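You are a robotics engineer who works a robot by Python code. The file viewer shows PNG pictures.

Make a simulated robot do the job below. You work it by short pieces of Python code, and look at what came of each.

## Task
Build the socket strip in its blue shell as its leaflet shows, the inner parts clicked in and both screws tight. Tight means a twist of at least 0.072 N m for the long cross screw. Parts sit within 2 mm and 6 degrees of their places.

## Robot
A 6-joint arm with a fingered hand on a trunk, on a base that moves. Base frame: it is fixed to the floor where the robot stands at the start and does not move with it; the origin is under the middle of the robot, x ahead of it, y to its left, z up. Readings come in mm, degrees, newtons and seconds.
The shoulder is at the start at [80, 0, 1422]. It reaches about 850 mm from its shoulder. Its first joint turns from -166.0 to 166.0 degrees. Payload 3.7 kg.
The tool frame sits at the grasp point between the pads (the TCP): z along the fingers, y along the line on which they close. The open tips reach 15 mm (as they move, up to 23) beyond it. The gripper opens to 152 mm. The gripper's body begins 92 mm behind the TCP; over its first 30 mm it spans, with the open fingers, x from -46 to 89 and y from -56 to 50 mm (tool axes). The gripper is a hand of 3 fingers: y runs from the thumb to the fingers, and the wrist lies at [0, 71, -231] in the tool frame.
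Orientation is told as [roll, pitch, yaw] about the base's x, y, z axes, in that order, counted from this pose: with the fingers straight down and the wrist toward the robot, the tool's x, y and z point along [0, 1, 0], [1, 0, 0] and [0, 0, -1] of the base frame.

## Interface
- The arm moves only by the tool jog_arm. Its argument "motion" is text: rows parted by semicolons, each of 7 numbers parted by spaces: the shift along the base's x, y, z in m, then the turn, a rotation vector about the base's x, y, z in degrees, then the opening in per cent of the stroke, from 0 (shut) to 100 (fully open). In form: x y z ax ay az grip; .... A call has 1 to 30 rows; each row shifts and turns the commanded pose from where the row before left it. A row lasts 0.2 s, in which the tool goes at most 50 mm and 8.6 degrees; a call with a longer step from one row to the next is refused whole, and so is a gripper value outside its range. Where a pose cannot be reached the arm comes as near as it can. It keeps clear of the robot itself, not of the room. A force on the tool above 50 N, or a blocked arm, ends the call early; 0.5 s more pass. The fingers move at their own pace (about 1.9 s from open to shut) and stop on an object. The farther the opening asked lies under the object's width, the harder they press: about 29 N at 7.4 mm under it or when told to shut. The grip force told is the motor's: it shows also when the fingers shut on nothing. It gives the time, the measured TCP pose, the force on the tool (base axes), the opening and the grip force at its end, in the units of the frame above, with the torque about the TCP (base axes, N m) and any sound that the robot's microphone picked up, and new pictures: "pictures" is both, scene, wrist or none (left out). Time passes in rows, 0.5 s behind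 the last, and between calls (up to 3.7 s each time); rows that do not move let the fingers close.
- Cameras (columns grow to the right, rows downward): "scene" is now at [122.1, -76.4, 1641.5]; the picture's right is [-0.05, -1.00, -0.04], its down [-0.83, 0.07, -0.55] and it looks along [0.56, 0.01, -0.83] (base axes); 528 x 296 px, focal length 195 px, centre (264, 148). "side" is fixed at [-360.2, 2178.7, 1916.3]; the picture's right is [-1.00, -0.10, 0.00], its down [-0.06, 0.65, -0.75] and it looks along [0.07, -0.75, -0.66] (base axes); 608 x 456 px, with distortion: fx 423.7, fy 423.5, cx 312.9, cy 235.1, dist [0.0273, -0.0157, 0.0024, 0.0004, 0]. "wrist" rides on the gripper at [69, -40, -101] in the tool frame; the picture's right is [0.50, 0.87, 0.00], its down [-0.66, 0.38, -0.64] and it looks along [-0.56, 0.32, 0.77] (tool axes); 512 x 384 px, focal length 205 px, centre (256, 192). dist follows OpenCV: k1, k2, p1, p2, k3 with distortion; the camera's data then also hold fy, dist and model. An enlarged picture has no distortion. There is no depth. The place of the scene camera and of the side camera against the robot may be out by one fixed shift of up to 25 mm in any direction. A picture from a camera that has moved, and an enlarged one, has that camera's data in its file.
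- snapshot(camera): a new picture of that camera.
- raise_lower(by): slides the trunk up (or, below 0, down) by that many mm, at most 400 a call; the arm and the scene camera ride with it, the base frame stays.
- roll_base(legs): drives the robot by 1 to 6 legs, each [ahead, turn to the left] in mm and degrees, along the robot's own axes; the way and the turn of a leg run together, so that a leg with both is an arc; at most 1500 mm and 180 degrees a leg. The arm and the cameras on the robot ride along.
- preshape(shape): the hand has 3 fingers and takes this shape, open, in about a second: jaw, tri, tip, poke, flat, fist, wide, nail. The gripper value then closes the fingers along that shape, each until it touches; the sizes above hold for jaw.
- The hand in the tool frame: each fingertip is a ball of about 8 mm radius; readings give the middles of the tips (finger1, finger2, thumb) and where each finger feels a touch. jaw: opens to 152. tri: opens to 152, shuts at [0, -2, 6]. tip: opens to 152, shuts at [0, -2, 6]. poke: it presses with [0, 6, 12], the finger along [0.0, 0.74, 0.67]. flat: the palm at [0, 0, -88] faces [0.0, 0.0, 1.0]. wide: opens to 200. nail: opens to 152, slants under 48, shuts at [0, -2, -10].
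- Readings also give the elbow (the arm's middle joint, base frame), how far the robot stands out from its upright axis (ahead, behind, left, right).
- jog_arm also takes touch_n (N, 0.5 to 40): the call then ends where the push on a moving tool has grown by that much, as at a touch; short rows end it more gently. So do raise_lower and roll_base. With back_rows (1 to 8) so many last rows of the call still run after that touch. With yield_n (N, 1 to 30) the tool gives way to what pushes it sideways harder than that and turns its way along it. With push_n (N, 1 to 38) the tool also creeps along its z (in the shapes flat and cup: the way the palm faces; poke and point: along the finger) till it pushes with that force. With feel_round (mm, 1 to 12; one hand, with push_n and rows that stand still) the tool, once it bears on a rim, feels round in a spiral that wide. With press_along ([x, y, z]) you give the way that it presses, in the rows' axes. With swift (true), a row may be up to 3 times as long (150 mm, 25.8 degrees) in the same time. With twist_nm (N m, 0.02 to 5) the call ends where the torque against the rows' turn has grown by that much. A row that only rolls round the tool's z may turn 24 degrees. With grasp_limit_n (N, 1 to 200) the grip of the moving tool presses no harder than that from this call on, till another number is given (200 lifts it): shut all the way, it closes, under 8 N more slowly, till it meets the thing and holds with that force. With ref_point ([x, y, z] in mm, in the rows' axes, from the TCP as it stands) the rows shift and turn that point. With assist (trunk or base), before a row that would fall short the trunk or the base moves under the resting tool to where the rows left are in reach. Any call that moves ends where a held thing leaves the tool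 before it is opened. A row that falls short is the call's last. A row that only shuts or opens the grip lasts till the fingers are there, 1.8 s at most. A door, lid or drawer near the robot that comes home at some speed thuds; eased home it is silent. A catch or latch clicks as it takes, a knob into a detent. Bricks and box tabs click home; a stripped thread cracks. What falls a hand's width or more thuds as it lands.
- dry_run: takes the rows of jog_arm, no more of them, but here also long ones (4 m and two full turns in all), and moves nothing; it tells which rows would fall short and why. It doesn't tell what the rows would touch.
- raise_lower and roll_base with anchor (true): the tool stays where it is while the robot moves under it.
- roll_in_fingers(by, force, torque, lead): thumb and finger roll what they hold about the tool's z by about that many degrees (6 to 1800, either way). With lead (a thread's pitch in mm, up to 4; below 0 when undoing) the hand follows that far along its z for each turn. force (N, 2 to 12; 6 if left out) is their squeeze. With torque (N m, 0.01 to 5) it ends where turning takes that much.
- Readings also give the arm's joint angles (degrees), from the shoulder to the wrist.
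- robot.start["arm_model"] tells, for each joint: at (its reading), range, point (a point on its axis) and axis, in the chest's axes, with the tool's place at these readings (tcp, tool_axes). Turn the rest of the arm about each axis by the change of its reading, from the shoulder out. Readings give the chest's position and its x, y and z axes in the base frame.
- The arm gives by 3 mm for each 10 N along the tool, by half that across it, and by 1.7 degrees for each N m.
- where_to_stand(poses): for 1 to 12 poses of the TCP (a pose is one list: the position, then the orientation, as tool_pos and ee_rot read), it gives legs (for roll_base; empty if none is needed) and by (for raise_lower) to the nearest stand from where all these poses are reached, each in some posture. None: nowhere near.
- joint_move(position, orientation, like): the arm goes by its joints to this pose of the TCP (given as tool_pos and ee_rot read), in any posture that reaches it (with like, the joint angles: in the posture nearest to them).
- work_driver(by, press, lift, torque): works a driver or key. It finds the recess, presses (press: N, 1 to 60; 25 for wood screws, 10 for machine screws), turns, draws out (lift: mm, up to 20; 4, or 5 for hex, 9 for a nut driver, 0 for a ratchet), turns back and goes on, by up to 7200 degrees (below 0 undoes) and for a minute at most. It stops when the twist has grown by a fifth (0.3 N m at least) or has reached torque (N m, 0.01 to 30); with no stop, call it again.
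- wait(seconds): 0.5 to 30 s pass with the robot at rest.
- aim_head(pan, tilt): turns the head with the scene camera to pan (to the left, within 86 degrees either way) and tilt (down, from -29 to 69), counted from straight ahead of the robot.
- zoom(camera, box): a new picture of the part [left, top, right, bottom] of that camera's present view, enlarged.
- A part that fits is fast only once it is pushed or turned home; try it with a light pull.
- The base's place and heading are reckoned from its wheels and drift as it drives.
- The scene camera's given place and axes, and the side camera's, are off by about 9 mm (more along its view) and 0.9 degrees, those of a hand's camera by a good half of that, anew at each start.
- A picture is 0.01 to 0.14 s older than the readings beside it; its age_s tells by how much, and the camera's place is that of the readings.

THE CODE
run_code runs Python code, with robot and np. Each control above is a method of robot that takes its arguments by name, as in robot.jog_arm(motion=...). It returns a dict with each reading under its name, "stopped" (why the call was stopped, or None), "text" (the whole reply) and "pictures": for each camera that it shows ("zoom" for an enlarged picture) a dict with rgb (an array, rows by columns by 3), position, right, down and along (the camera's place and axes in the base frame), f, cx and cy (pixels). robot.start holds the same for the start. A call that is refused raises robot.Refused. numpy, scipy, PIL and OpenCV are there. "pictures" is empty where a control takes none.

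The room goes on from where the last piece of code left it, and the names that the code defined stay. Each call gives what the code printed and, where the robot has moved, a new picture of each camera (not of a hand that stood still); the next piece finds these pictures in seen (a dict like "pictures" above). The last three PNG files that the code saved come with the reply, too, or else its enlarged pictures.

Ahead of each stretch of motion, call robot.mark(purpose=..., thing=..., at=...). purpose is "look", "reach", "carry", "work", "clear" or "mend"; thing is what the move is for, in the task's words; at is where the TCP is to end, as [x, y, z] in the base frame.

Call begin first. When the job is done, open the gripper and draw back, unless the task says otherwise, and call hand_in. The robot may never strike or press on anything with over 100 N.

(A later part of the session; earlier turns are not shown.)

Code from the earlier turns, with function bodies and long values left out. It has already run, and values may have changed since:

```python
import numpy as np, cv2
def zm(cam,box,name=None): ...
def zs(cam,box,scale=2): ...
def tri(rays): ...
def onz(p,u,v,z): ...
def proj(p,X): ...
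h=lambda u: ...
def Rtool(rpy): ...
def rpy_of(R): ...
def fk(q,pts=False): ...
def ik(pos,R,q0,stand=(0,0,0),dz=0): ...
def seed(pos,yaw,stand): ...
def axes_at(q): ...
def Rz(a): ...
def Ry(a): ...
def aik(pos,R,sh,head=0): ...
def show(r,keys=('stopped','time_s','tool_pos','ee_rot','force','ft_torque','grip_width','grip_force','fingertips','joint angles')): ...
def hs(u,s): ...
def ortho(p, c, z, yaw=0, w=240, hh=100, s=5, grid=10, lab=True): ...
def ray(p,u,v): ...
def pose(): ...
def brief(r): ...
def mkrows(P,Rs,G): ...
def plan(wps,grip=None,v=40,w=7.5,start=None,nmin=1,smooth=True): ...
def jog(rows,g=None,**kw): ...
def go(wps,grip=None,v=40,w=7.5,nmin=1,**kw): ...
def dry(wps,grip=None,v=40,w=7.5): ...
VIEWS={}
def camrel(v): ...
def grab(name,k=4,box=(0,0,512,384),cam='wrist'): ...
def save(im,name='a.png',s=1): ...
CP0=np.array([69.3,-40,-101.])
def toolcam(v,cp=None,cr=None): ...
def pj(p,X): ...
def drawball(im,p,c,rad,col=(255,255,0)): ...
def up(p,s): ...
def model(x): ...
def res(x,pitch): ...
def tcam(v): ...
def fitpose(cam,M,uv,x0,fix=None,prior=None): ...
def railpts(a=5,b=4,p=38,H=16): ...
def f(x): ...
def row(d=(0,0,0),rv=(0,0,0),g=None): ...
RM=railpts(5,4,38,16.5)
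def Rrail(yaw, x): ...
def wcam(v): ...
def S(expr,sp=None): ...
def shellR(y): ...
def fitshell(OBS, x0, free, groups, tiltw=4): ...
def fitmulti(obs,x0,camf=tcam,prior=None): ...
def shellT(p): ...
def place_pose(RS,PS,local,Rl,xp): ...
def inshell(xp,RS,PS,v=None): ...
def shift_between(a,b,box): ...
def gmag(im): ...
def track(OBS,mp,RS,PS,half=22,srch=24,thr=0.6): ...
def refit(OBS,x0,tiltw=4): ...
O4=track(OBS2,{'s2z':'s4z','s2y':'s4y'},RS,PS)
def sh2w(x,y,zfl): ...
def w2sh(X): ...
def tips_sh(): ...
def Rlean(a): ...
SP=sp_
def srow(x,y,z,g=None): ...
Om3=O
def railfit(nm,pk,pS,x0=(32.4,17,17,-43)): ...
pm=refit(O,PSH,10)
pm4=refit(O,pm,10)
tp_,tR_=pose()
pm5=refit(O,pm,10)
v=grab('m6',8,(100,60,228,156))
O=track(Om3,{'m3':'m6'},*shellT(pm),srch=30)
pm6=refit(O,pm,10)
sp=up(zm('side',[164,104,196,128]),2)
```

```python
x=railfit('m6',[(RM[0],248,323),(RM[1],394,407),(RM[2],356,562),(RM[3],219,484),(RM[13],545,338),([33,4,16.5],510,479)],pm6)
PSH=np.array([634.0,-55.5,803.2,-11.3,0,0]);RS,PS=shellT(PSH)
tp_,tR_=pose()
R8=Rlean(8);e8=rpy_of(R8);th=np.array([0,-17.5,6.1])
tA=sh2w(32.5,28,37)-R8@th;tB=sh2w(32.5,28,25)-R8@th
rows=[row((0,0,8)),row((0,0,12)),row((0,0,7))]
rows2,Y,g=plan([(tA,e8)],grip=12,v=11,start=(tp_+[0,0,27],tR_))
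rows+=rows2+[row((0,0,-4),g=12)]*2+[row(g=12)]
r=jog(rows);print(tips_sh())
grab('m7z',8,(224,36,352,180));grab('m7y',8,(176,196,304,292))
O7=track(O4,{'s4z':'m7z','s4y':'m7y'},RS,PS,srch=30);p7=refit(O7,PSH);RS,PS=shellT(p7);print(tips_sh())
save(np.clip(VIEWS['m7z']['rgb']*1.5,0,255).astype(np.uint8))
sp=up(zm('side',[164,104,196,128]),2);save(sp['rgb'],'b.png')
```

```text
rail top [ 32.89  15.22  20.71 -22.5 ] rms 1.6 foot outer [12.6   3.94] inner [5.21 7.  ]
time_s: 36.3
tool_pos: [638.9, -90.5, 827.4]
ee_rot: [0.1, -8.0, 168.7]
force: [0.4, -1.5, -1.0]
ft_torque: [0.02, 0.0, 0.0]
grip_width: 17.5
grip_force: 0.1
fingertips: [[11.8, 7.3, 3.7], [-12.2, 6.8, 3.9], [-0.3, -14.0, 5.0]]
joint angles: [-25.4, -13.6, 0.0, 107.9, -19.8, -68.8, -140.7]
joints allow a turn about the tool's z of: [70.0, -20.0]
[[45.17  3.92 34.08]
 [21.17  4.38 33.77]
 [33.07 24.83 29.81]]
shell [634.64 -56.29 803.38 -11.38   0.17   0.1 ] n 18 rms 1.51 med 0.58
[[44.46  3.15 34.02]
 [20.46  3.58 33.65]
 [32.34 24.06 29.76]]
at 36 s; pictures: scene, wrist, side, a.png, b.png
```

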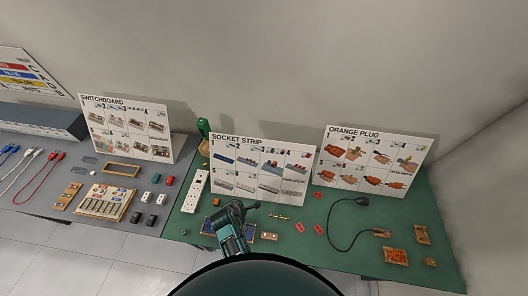

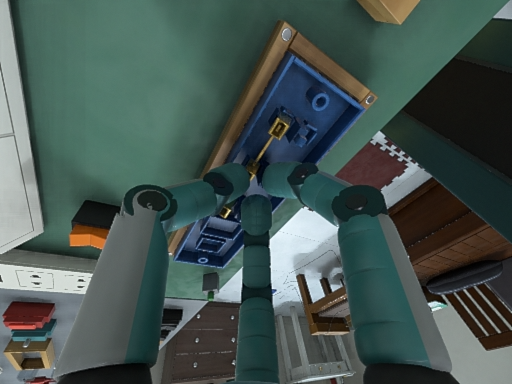

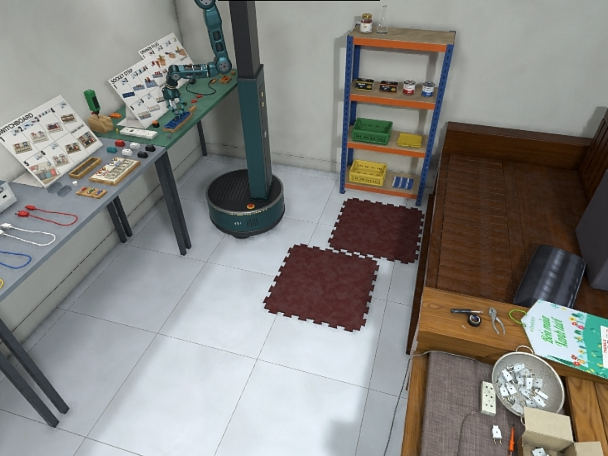

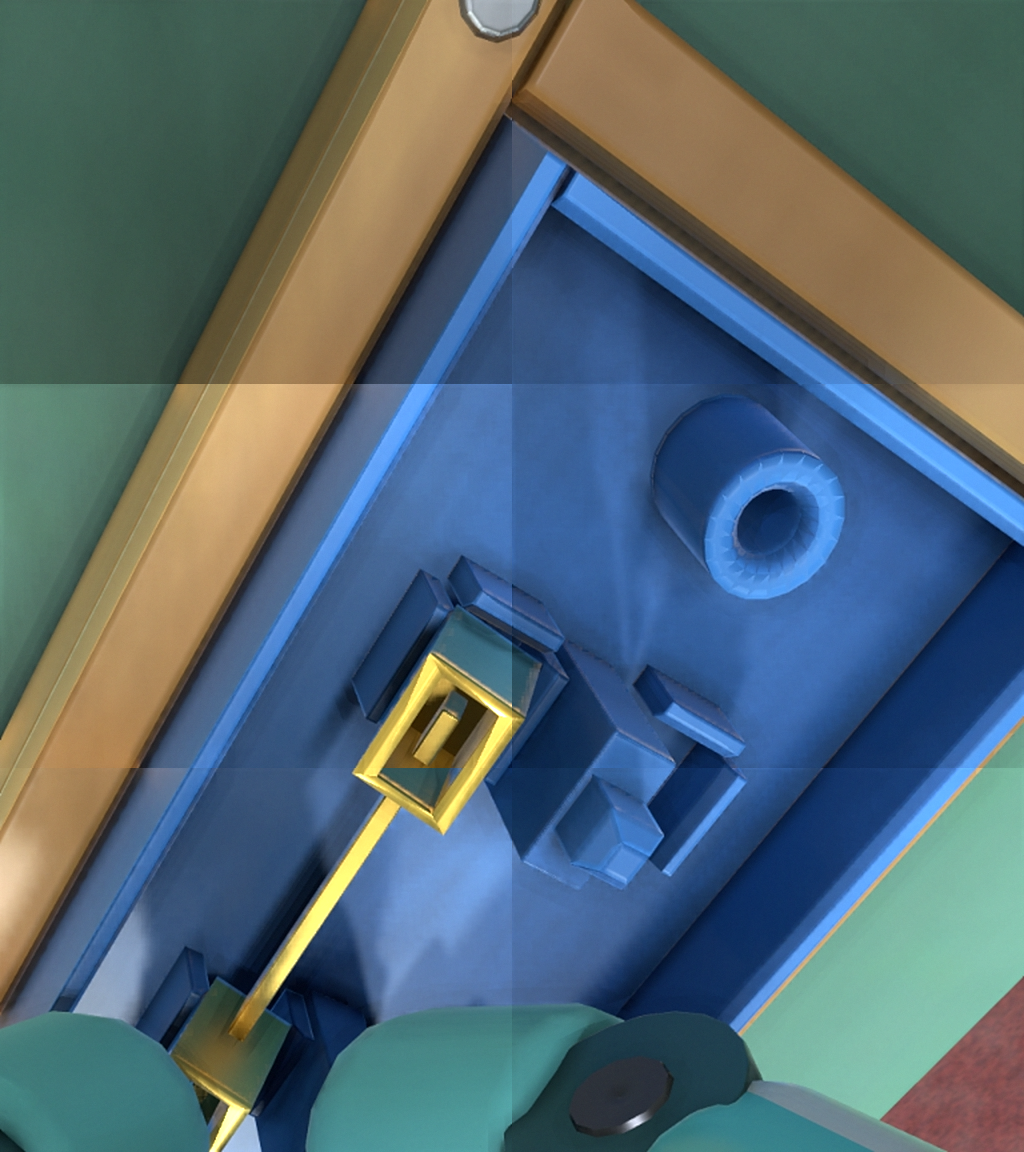

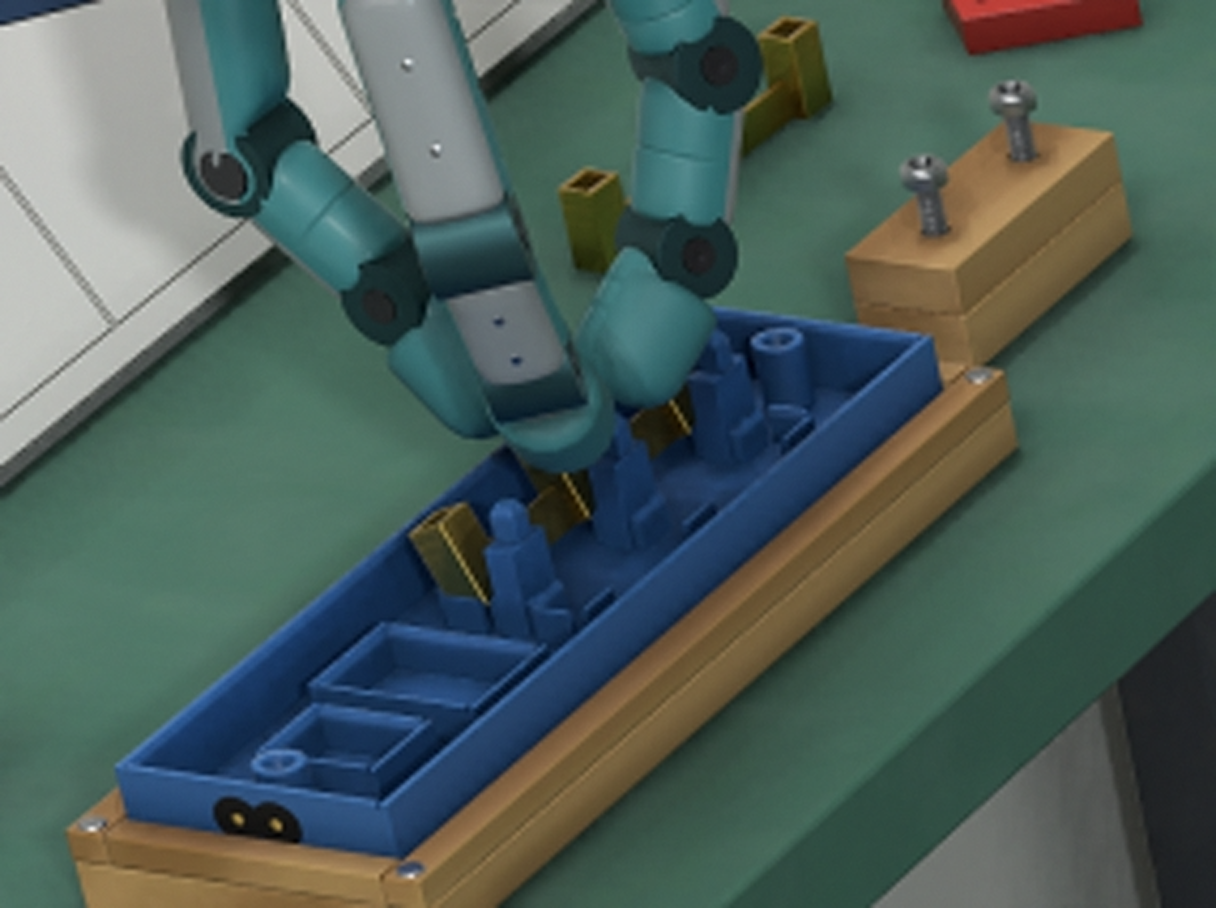

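```python
r=jog([srow(0,2.5,-1.5),srow(0,0.8,-3.5)]+[srow(0,-1.3,0)]*5+[row()],touch_n=2.5)
grab('m8z',8,(224,36,352,180));grab('m8y',8,(176,196,304,292))
O8=track(O4,{'s4z':'m8z','s4y':'m8y'},RS,PS,srch=30);p8=refit(O8,PSH);RS,PS=shellT(p8);print(tips_sh())
save(np.clip(VIEWS['m8z']['rgb']*1.5,0,255).astype(np.uint8))
sp=up(zm('side',[164,104,196,128]),2);save(sp['rgb'],'b.png')
```

```text
time_s: 38.7
tool_pos: [638.4, -88.8, 824.5]
ee_rot: [0.1, -7.9, 168.7]
force: [2.4, -0.3, 0.2]
ft_torque: [-0.02, -0.04, 0.0]
grip_width: 18.9
grip_force: 0.0
fingertips: [[14.1, 7.5, 5.5], [-14.6, 8.9, 5.9], [0.0, -19.2, 6.4]]
touch: [-, -, [-1.5, -20.3, 14.1]]
joint angles: [-25.8, -13.6, 0.0, 106.9, -20.1, -67.9, -139.9]
joints allow a turn about the tool's z of: [80.0, -20.0]
stopped in row 8: the force on the tool changed by as much as was asked; the commanded pose now lies on the row's line, as far along as the tool got
shell [633.58 -55.41 805.26 -11.38   0.17  -0.03] n 18 rms 2.5 med 0.7
[[45.86  3.15 27.49]
 [17.17  1.66 27.15]
 [31.74 29.45 22.87]]
at 39 s; pictures: scene, wrist, side, a.png, b.png
```

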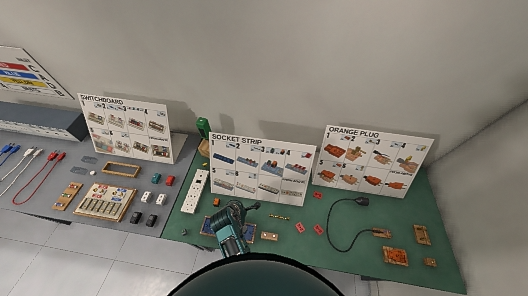

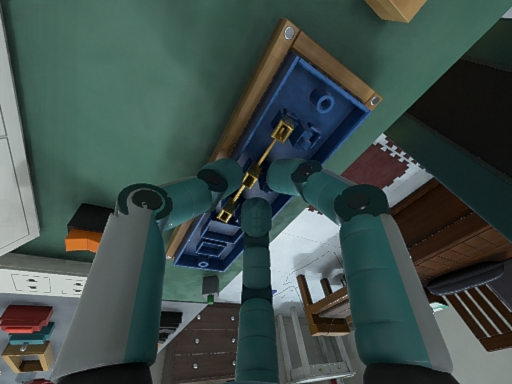

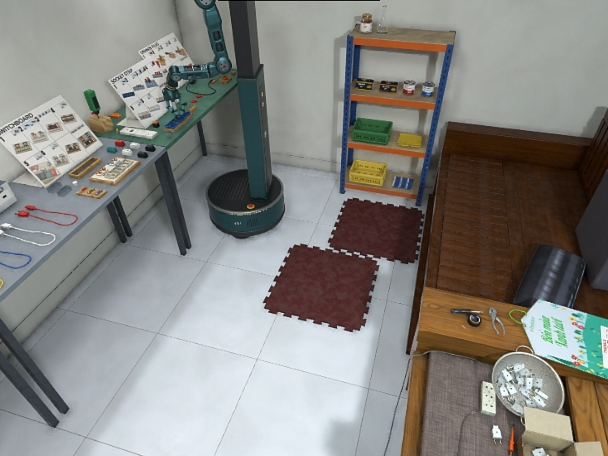

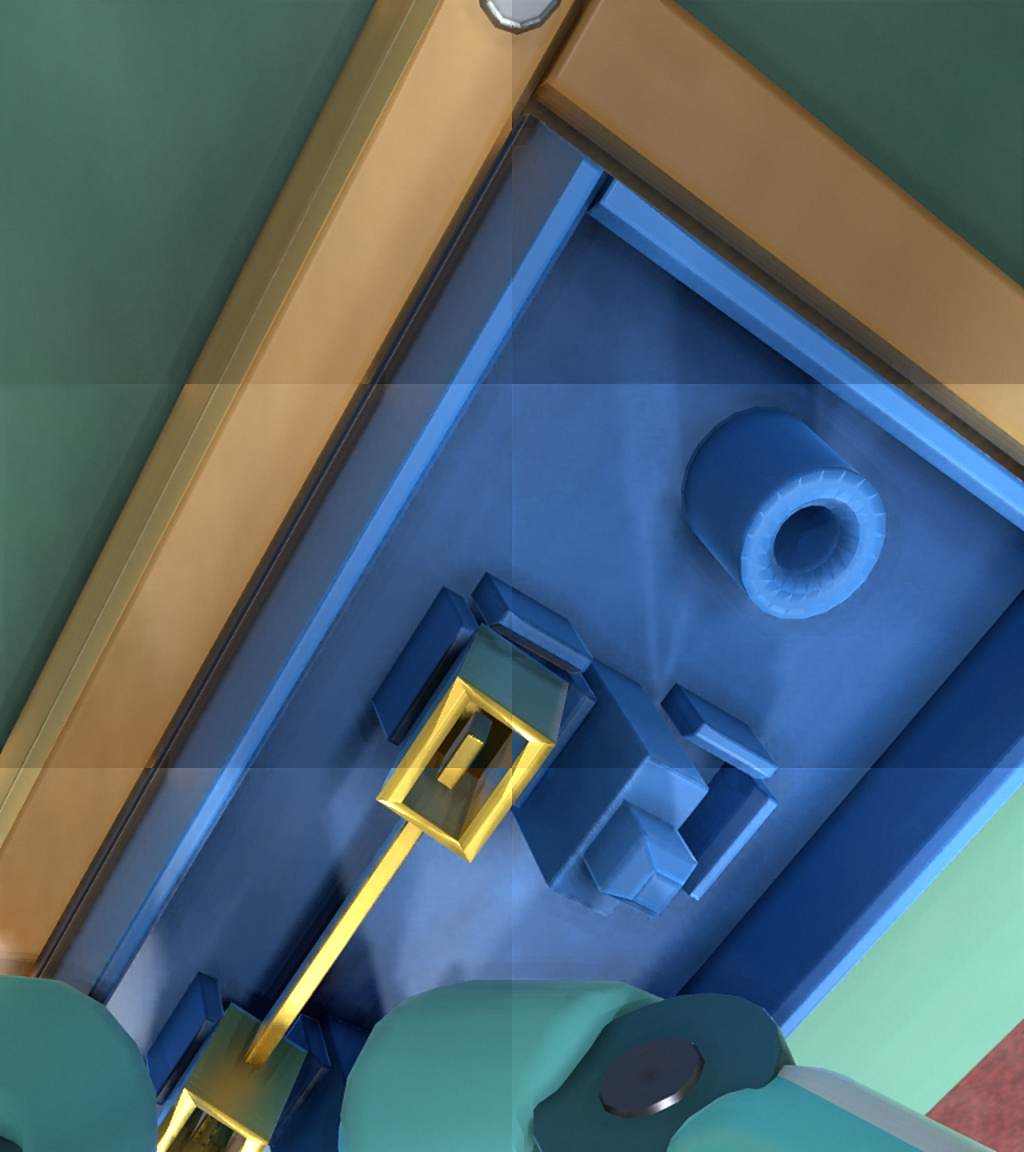

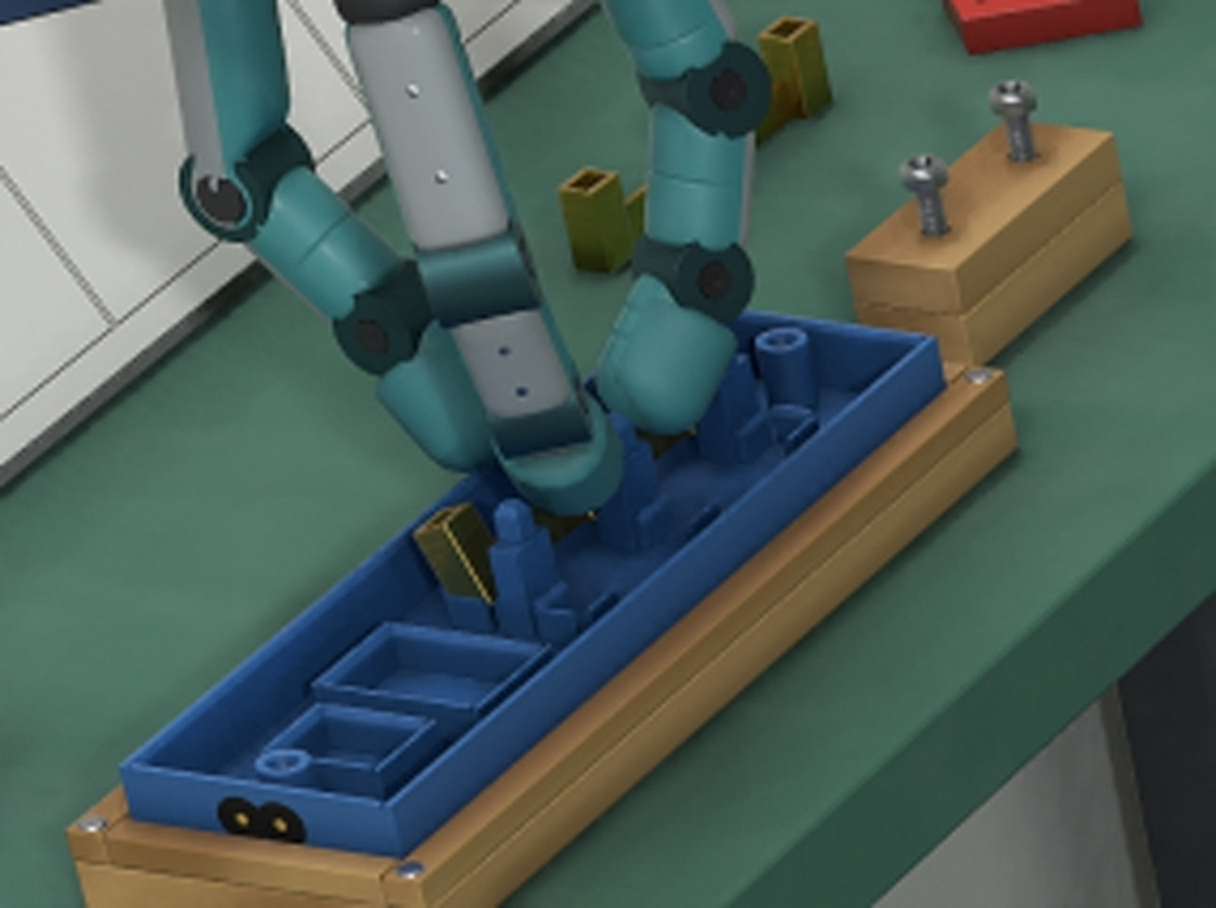

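```python
CP=CP0+np.array([2.9,-1.65,4.0])
PSH=np.array([634.0,-55.5,806.0,-11.3,0,0])
def look(nm,ref=O4,mp=('s4z','s4y'),side=False):
    global RS,PS,PCUR
    grab(nm+'z',8,(224,36,352,180));grab(nm+'y',8,(176,196,304,292))
    O=track(ref,{mp[0]:nm+'z',mp[1]:nm+'y'},*shellT(PSH),srch=30);PCUR=refit(O,PSH);RS,PS=shellT(PCUR);print(tips_sh())
    save(np.clip(VIEWS[nm+'z']['rgb']*1.5,0,255).astype(np.uint8))
    if side: save(up(zm('side',[164,104,196,128]),2)['rgb'],'b.png')
    return O
r=jog([srow(0,0.5,3.2),srow(0,0,0)]+[srow(0,-1.4,0)]*6+[row()],touch_n=4)
O9=look('m9',side=True)
```

```text
time_s: 40.7
tool_pos: [637.2, -88.6, 828.8]
ee_rot: [0.2, -7.4, 168.6]
force: [4.4, -1.3, 0.6]
ft_torque: [-0.03, -0.14, 0.0]
grip_width: 18.7
grip_force: 0.0
fingertips: [[14.1, 7.5, 5.5], [-14.6, 8.9, 5.9], [-1.5, -16.3, 6.6]]
touch: [-, -, [-1.1, -18.8, 14.9]]
joint angles: [-26.4, -13.9, 0.0, 108.2, -20.7, -68.7, -139.5]
joints allow a turn about the tool's z of: [70.0, -20.0]
stopped in row 7: the force on the tool changed by as much as was asked; the commanded pose now lies on the row's line, as far along as the tool got
shell [629.54 -52.95 801.38 -12.78   2.5    0.32] n 6 rms 11.4 med 1.34
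[[46.39  7.2  37.54]
 [17.78  5.07 36.01]
 [30.41 30.34 33.02]]
at 41 s; pictures: scene, wrist, side, a.png, b.png
```

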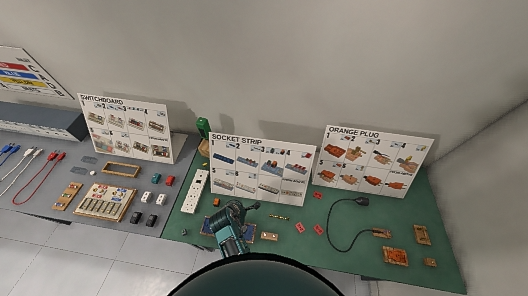

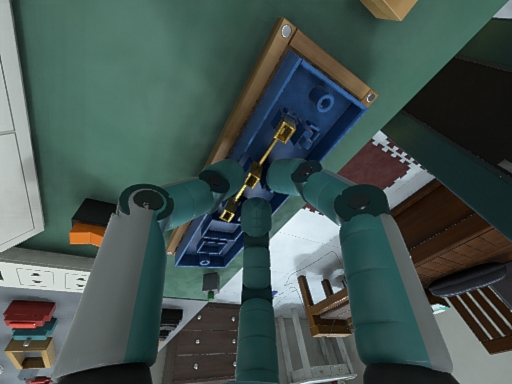

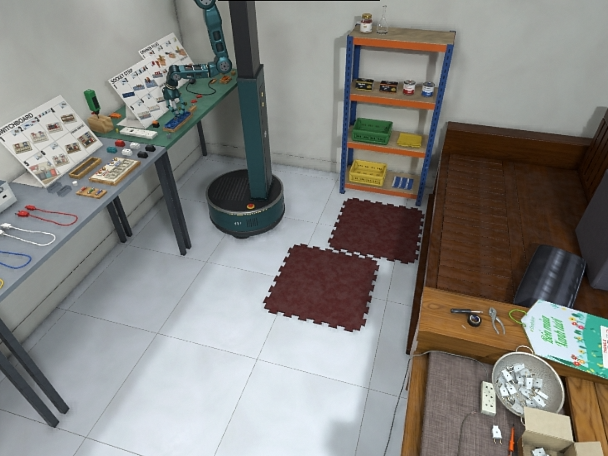

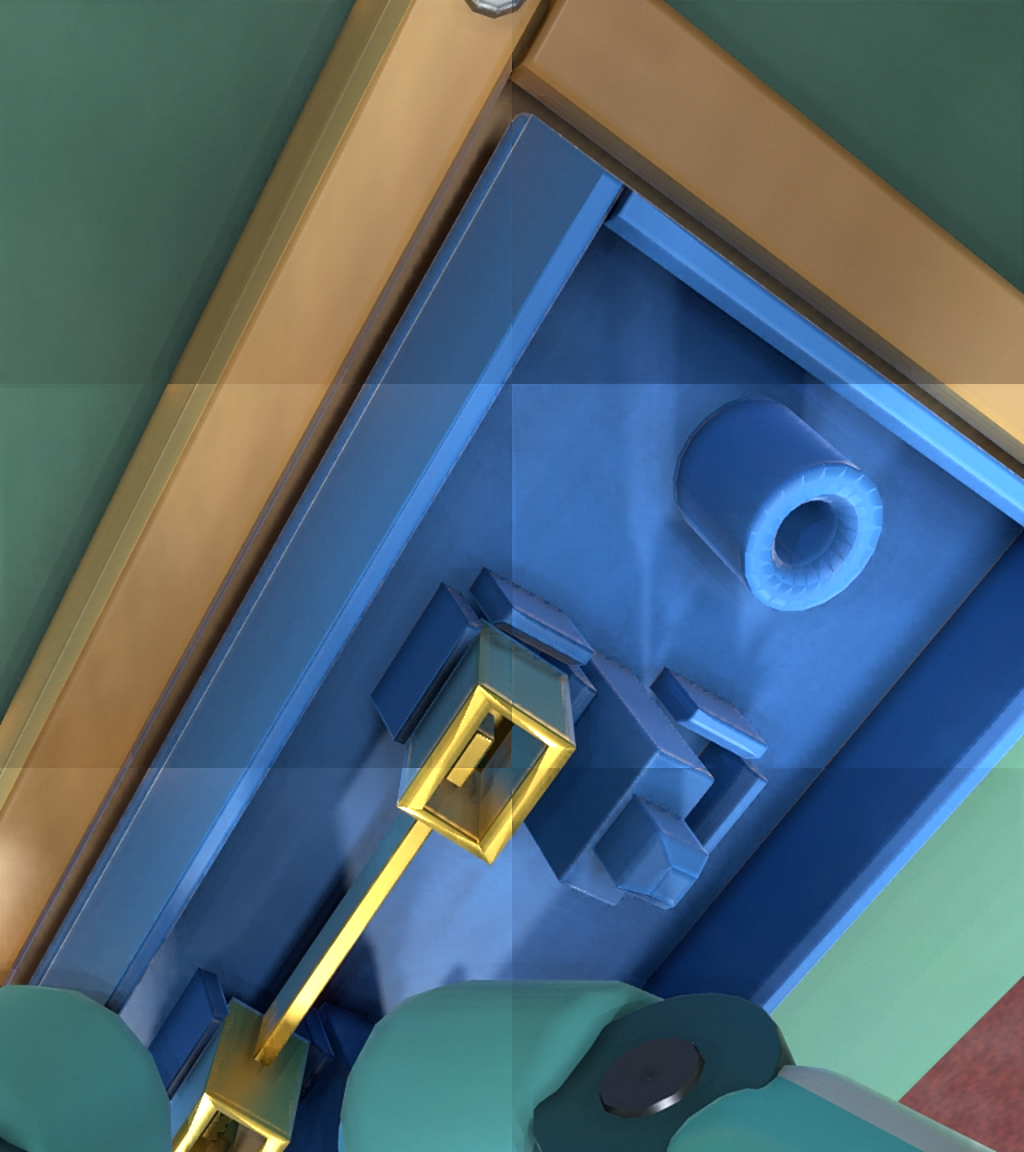

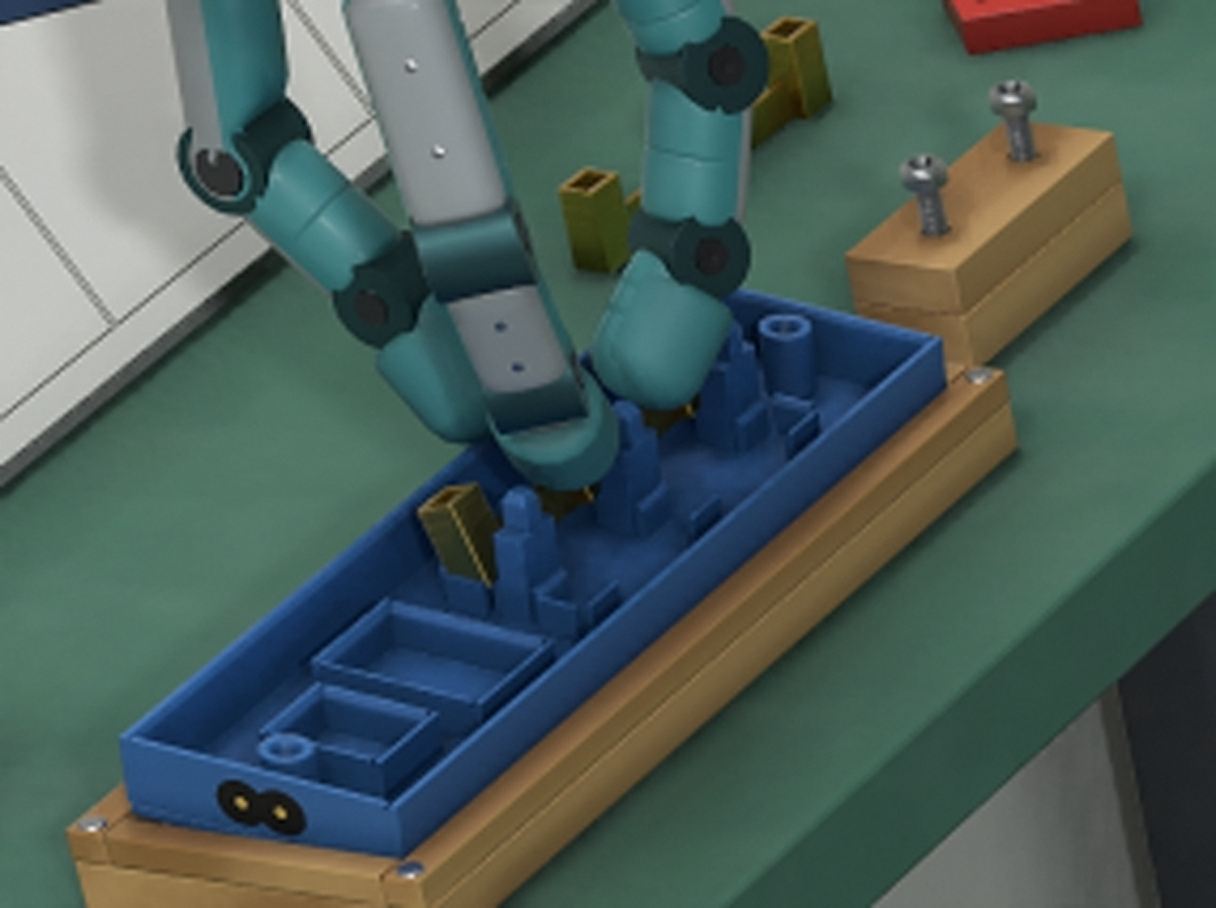

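```python
RS,PS=shellT(PSH)
r=jog([srow(0,0.6,-1.4),srow(0,0.6,-1.4),srow(0,0.8,-1.2),srow(0,1.5,0),srow(0,2,0.3),srow(0,1.5,1.5),srow(0,0,3),srow(0,0,2),row()])
O10=look('m10',side=True)
```

```text
time_s: 42.7
tool_pos: [644.5, -89.7, 830.0]
ee_rot: [0.2, -7.7, 168.6]
force: [-0.2, 0.1, -0.6]
ft_torque: [-0.01, 0.01, -0.01]
grip_width: 18.1
grip_force: 0.0
fingertips: [[14.1, 7.5, 5.5], [-14.6, 8.9, 5.9], [-1.5, -16.3, 6.6]]
joint angles: [-25.2, -13.1, 0.0, 107.7, -19.9, -68.8, -140.9]
joints allow a turn about the tool's z of: [70.0, -20.0]
shell [635.68 -55.35 807.06 -11.45   0.21   0.18] n 18 rms 1.43 med 0.82
[[45.99  7.25 31.21]
 [17.29  5.77 30.81]
 [30.38 30.68 26.92]]
at 43 s; pictures: scene, wrist, side, a.png, b.png
```

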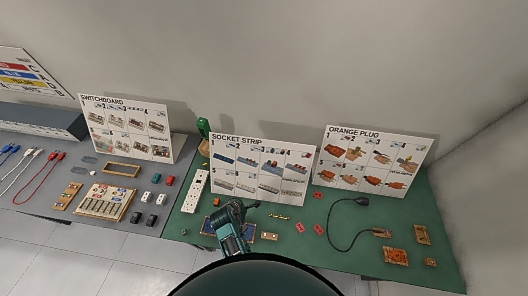

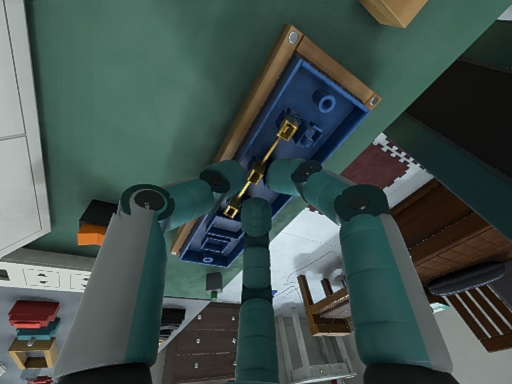

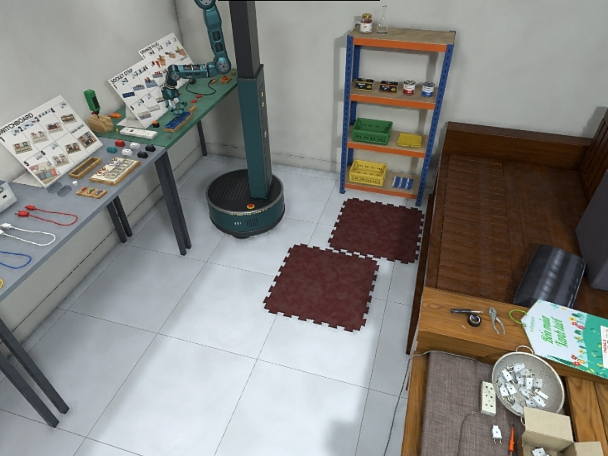

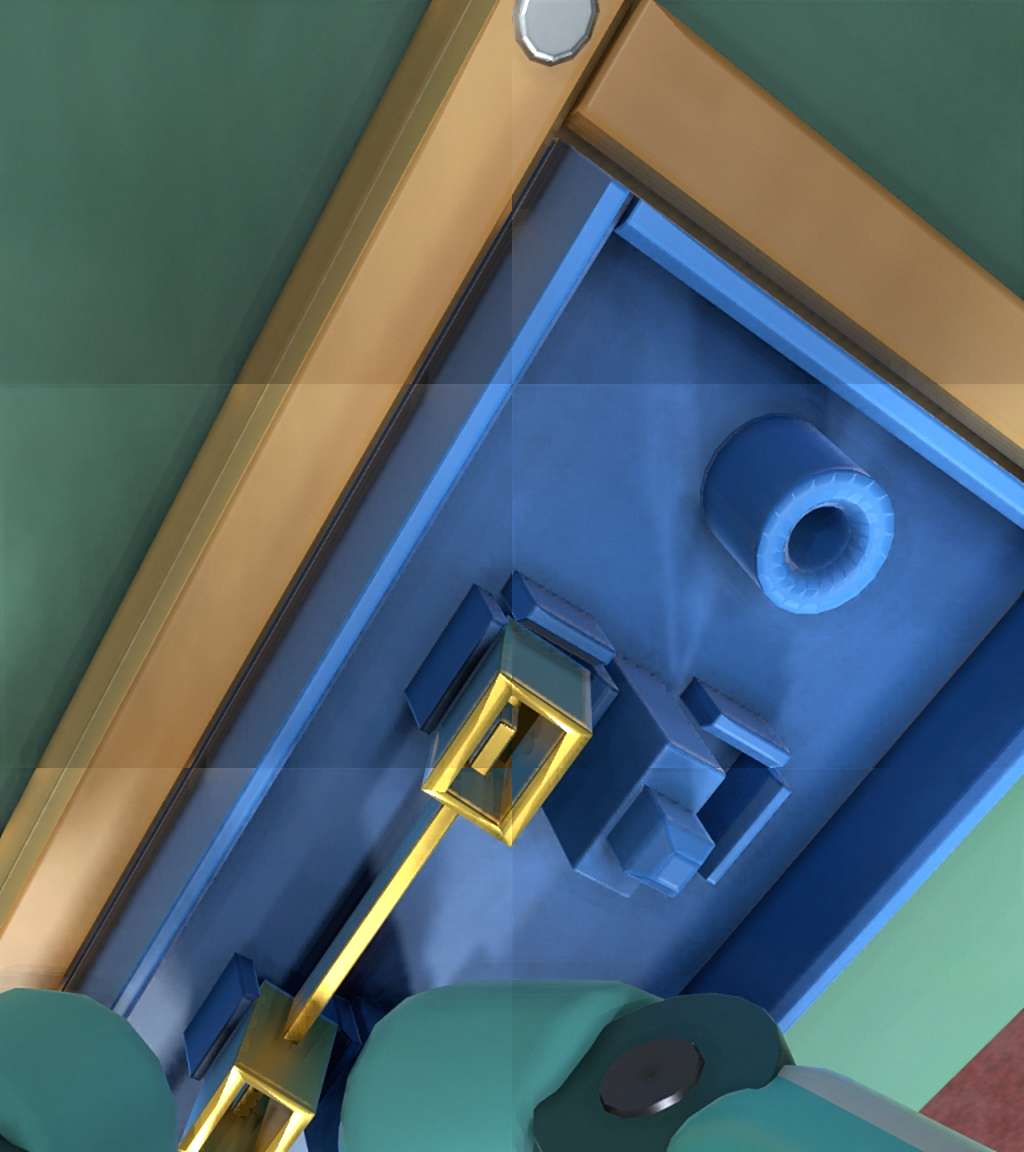

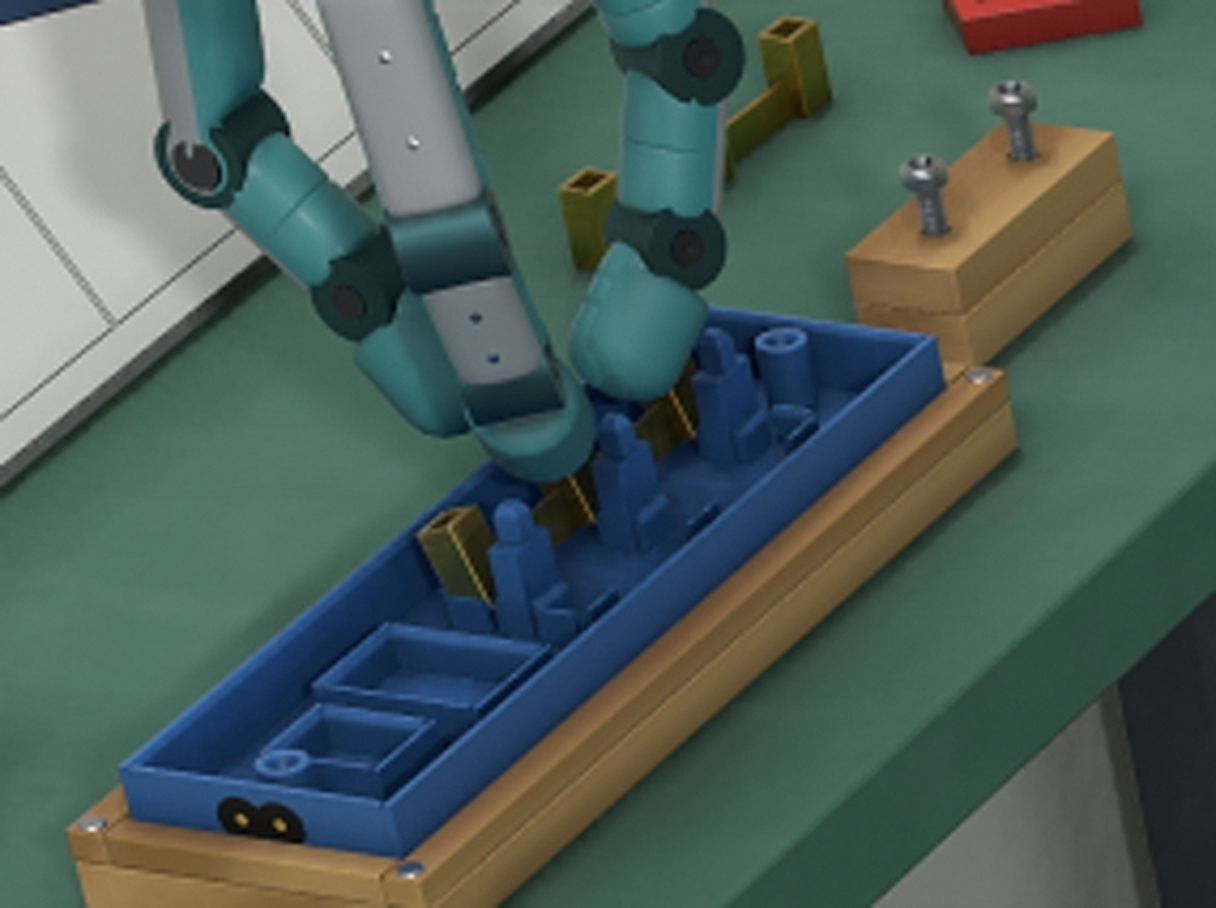

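```python
x=railfit('m10z',[(RM[0],504,671),(RM[1],594,730),(RM[2],511,848),(RM[3],421,792),(RM[12],508,622),(RM[13],589,669),(RM[4],237,1064),(RM[5],317,1113),(RM[15],262,979)],PCUR,(32.4,14,20,-18))
r=jog([srow(0.5,-2.5,-1.0),srow(0.5,-2.0,-1.2),srow(0,-1.5,-0.4)]+[srow(0,-1.2,0)]*4+[row()],touch_n=2.5)
O11=look('m11',side=True)
```

```text
rail top [ 32.05  14.02  18.76 -17.6 ] rms 2.5 foot outer [12.85  1.83] inner [5.22 4.24]
time_s: 44.5
tool_pos: [633.3, -88.8, 827.1]
ee_rot: [0.3, -7.5, 168.6]
force: [-1.2, -0.3, -0.3]
ft_torque: [0.04, 0.02, -0.02]
grip_width: 18.3
grip_force: 0.1
fingertips: [[14.1, 7.5, 5.5], [-14.6, 8.9, 5.9], [-1.5, -16.3, 6.6]]
joint angles: [-26.8, -14.7, 0.0, 108.5, -20.7, -68.6, -139.1]
joints allow a turn about the tool's z of: [70.0, -20.0]
shell [635.56 -55.5  806.57 -11.42   0.05   0.02] n 18 rms 7.58 med 0.88
[[47.2  -3.77 28.68]
 [18.51 -5.24 28.29]
 [31.6  19.67 24.39]]
at 45 s; pictures: scene, wrist, side, a.png, b.png
```

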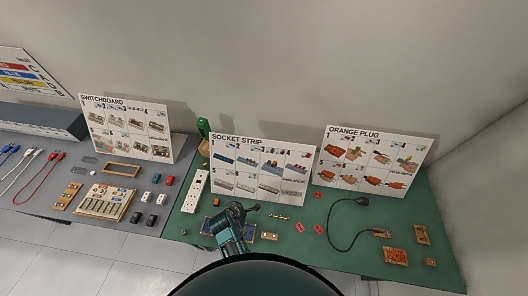

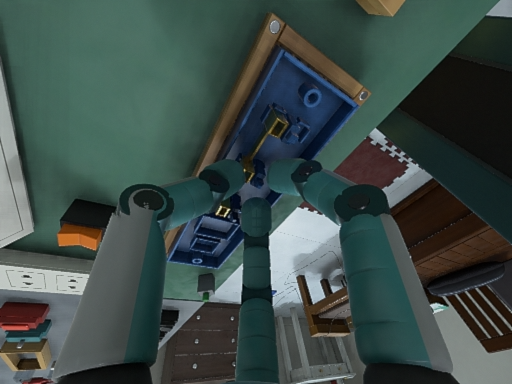

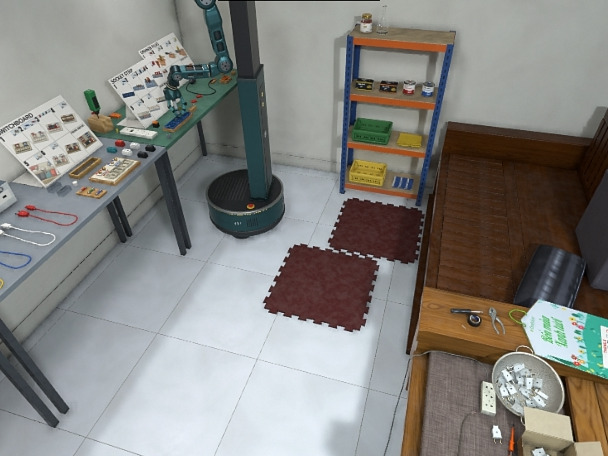

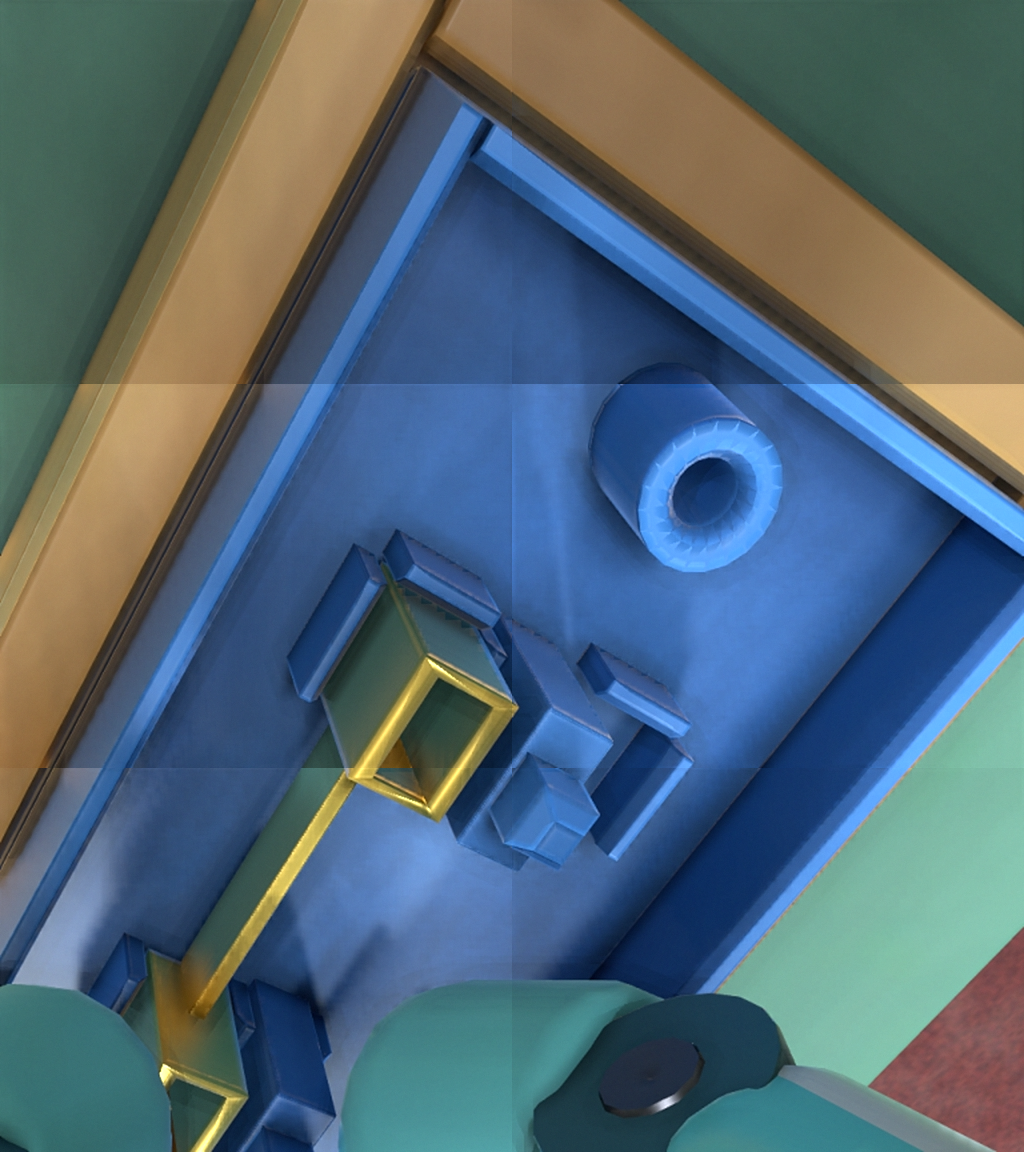

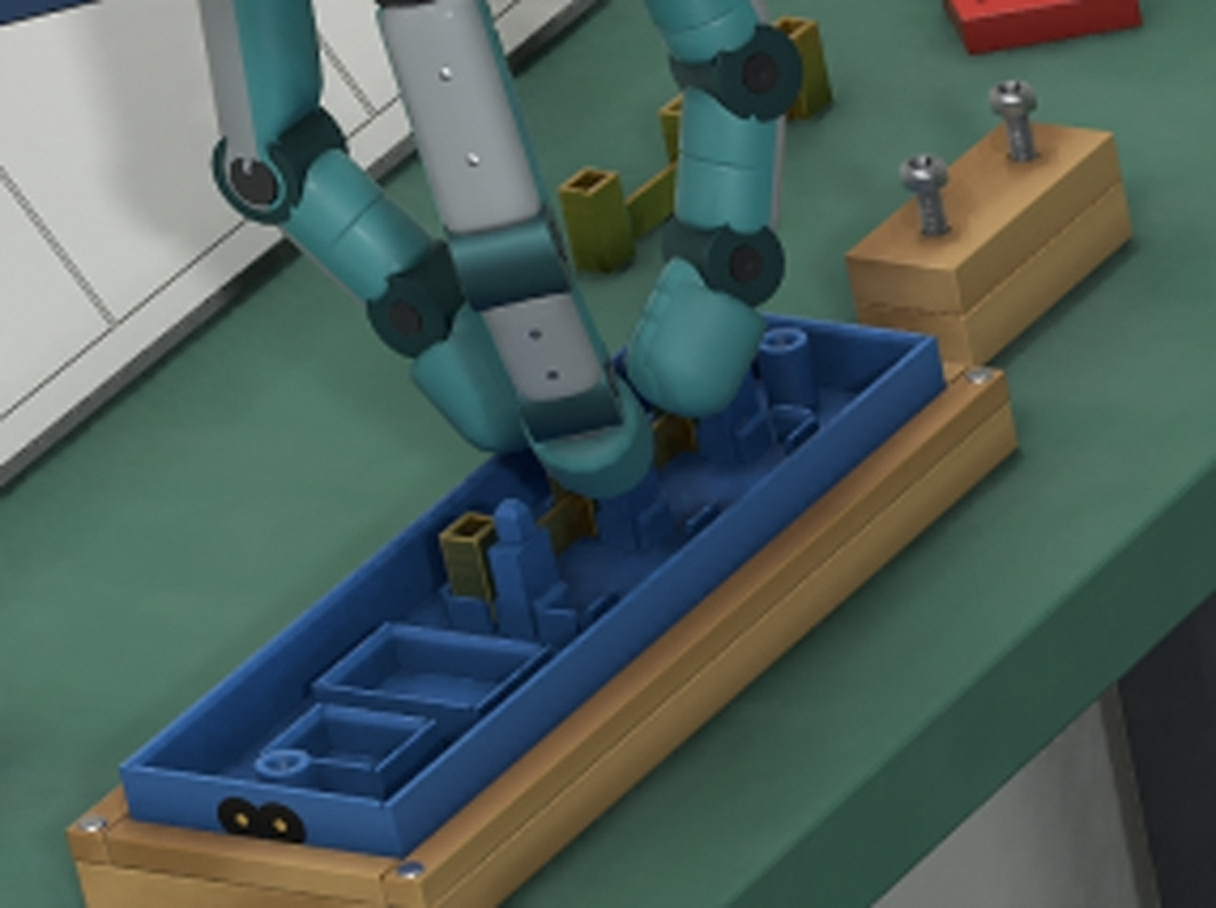

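```python
x=railfit('m11z',[(RM[0],427,654),(RM[1],519,707),(RM[2],436,823),(RM[3],347,777),(RM[4],163,1064),(RM[5],248,1097)],PCUR,(32.4,9.5,18,0))
robot.mark(purpose='work',thing='brass rail',at=[645,-89,822])
tp_,tR_=pose()
Ru=Rlean(3);tgt=sh2w(SP['x2'],10.7,31)-Ru@np.array([0,4,6])
rows=[srow(0,1,6)]
rows2,Y,g=plan([(tgt,rpy_of(Ru))],v=6,start=(tp_+RS@[0,1,6],tR_))
rows+=rows2+[row(g=0),row(g=0)]
r=jog(rows,grasp_limit_n=200)
O12=look('m12',side=True)
```

```text
rail top [32.72  9.78 18.23 -0.06] rms 0.9 foot outer [13.76  1.72] inner [5.76 1.73]
time_s: 47.2
tool_pos: [642.7, -90.5, 829.5]
ee_rot: [-0.4, -3.4, 168.7]
force: [0.3, 0.0, 0.0]
mean force: [0.11, 0.07, -0.01]
ft_torque: [-0.03, -0.01, 0.02]
grip_width: 0.0
grip_force: 29.2
fingertips: [[5.4, 2.8, 6.6], [-6.3, 3.3, 6.1], [-0.7, -5.8, 6.2]]
joint angles: [-27.8, -15.7, 0.0, 109.2, -23.9, -65.2, -136.6]
joints allow a turn about the tool's z of: [80.0, -20.0]
shell [634.52 -56.55 805.76 -11.38   0.15   0.06] n 18 rms 1.57 med 0.69
[[36.98 11.51 29.89]
 [25.28 11.03 30.47]
 [30.87 20.12 29.82]]
at 47 s; pictures: scene, wrist, side, a.png, b.png
```

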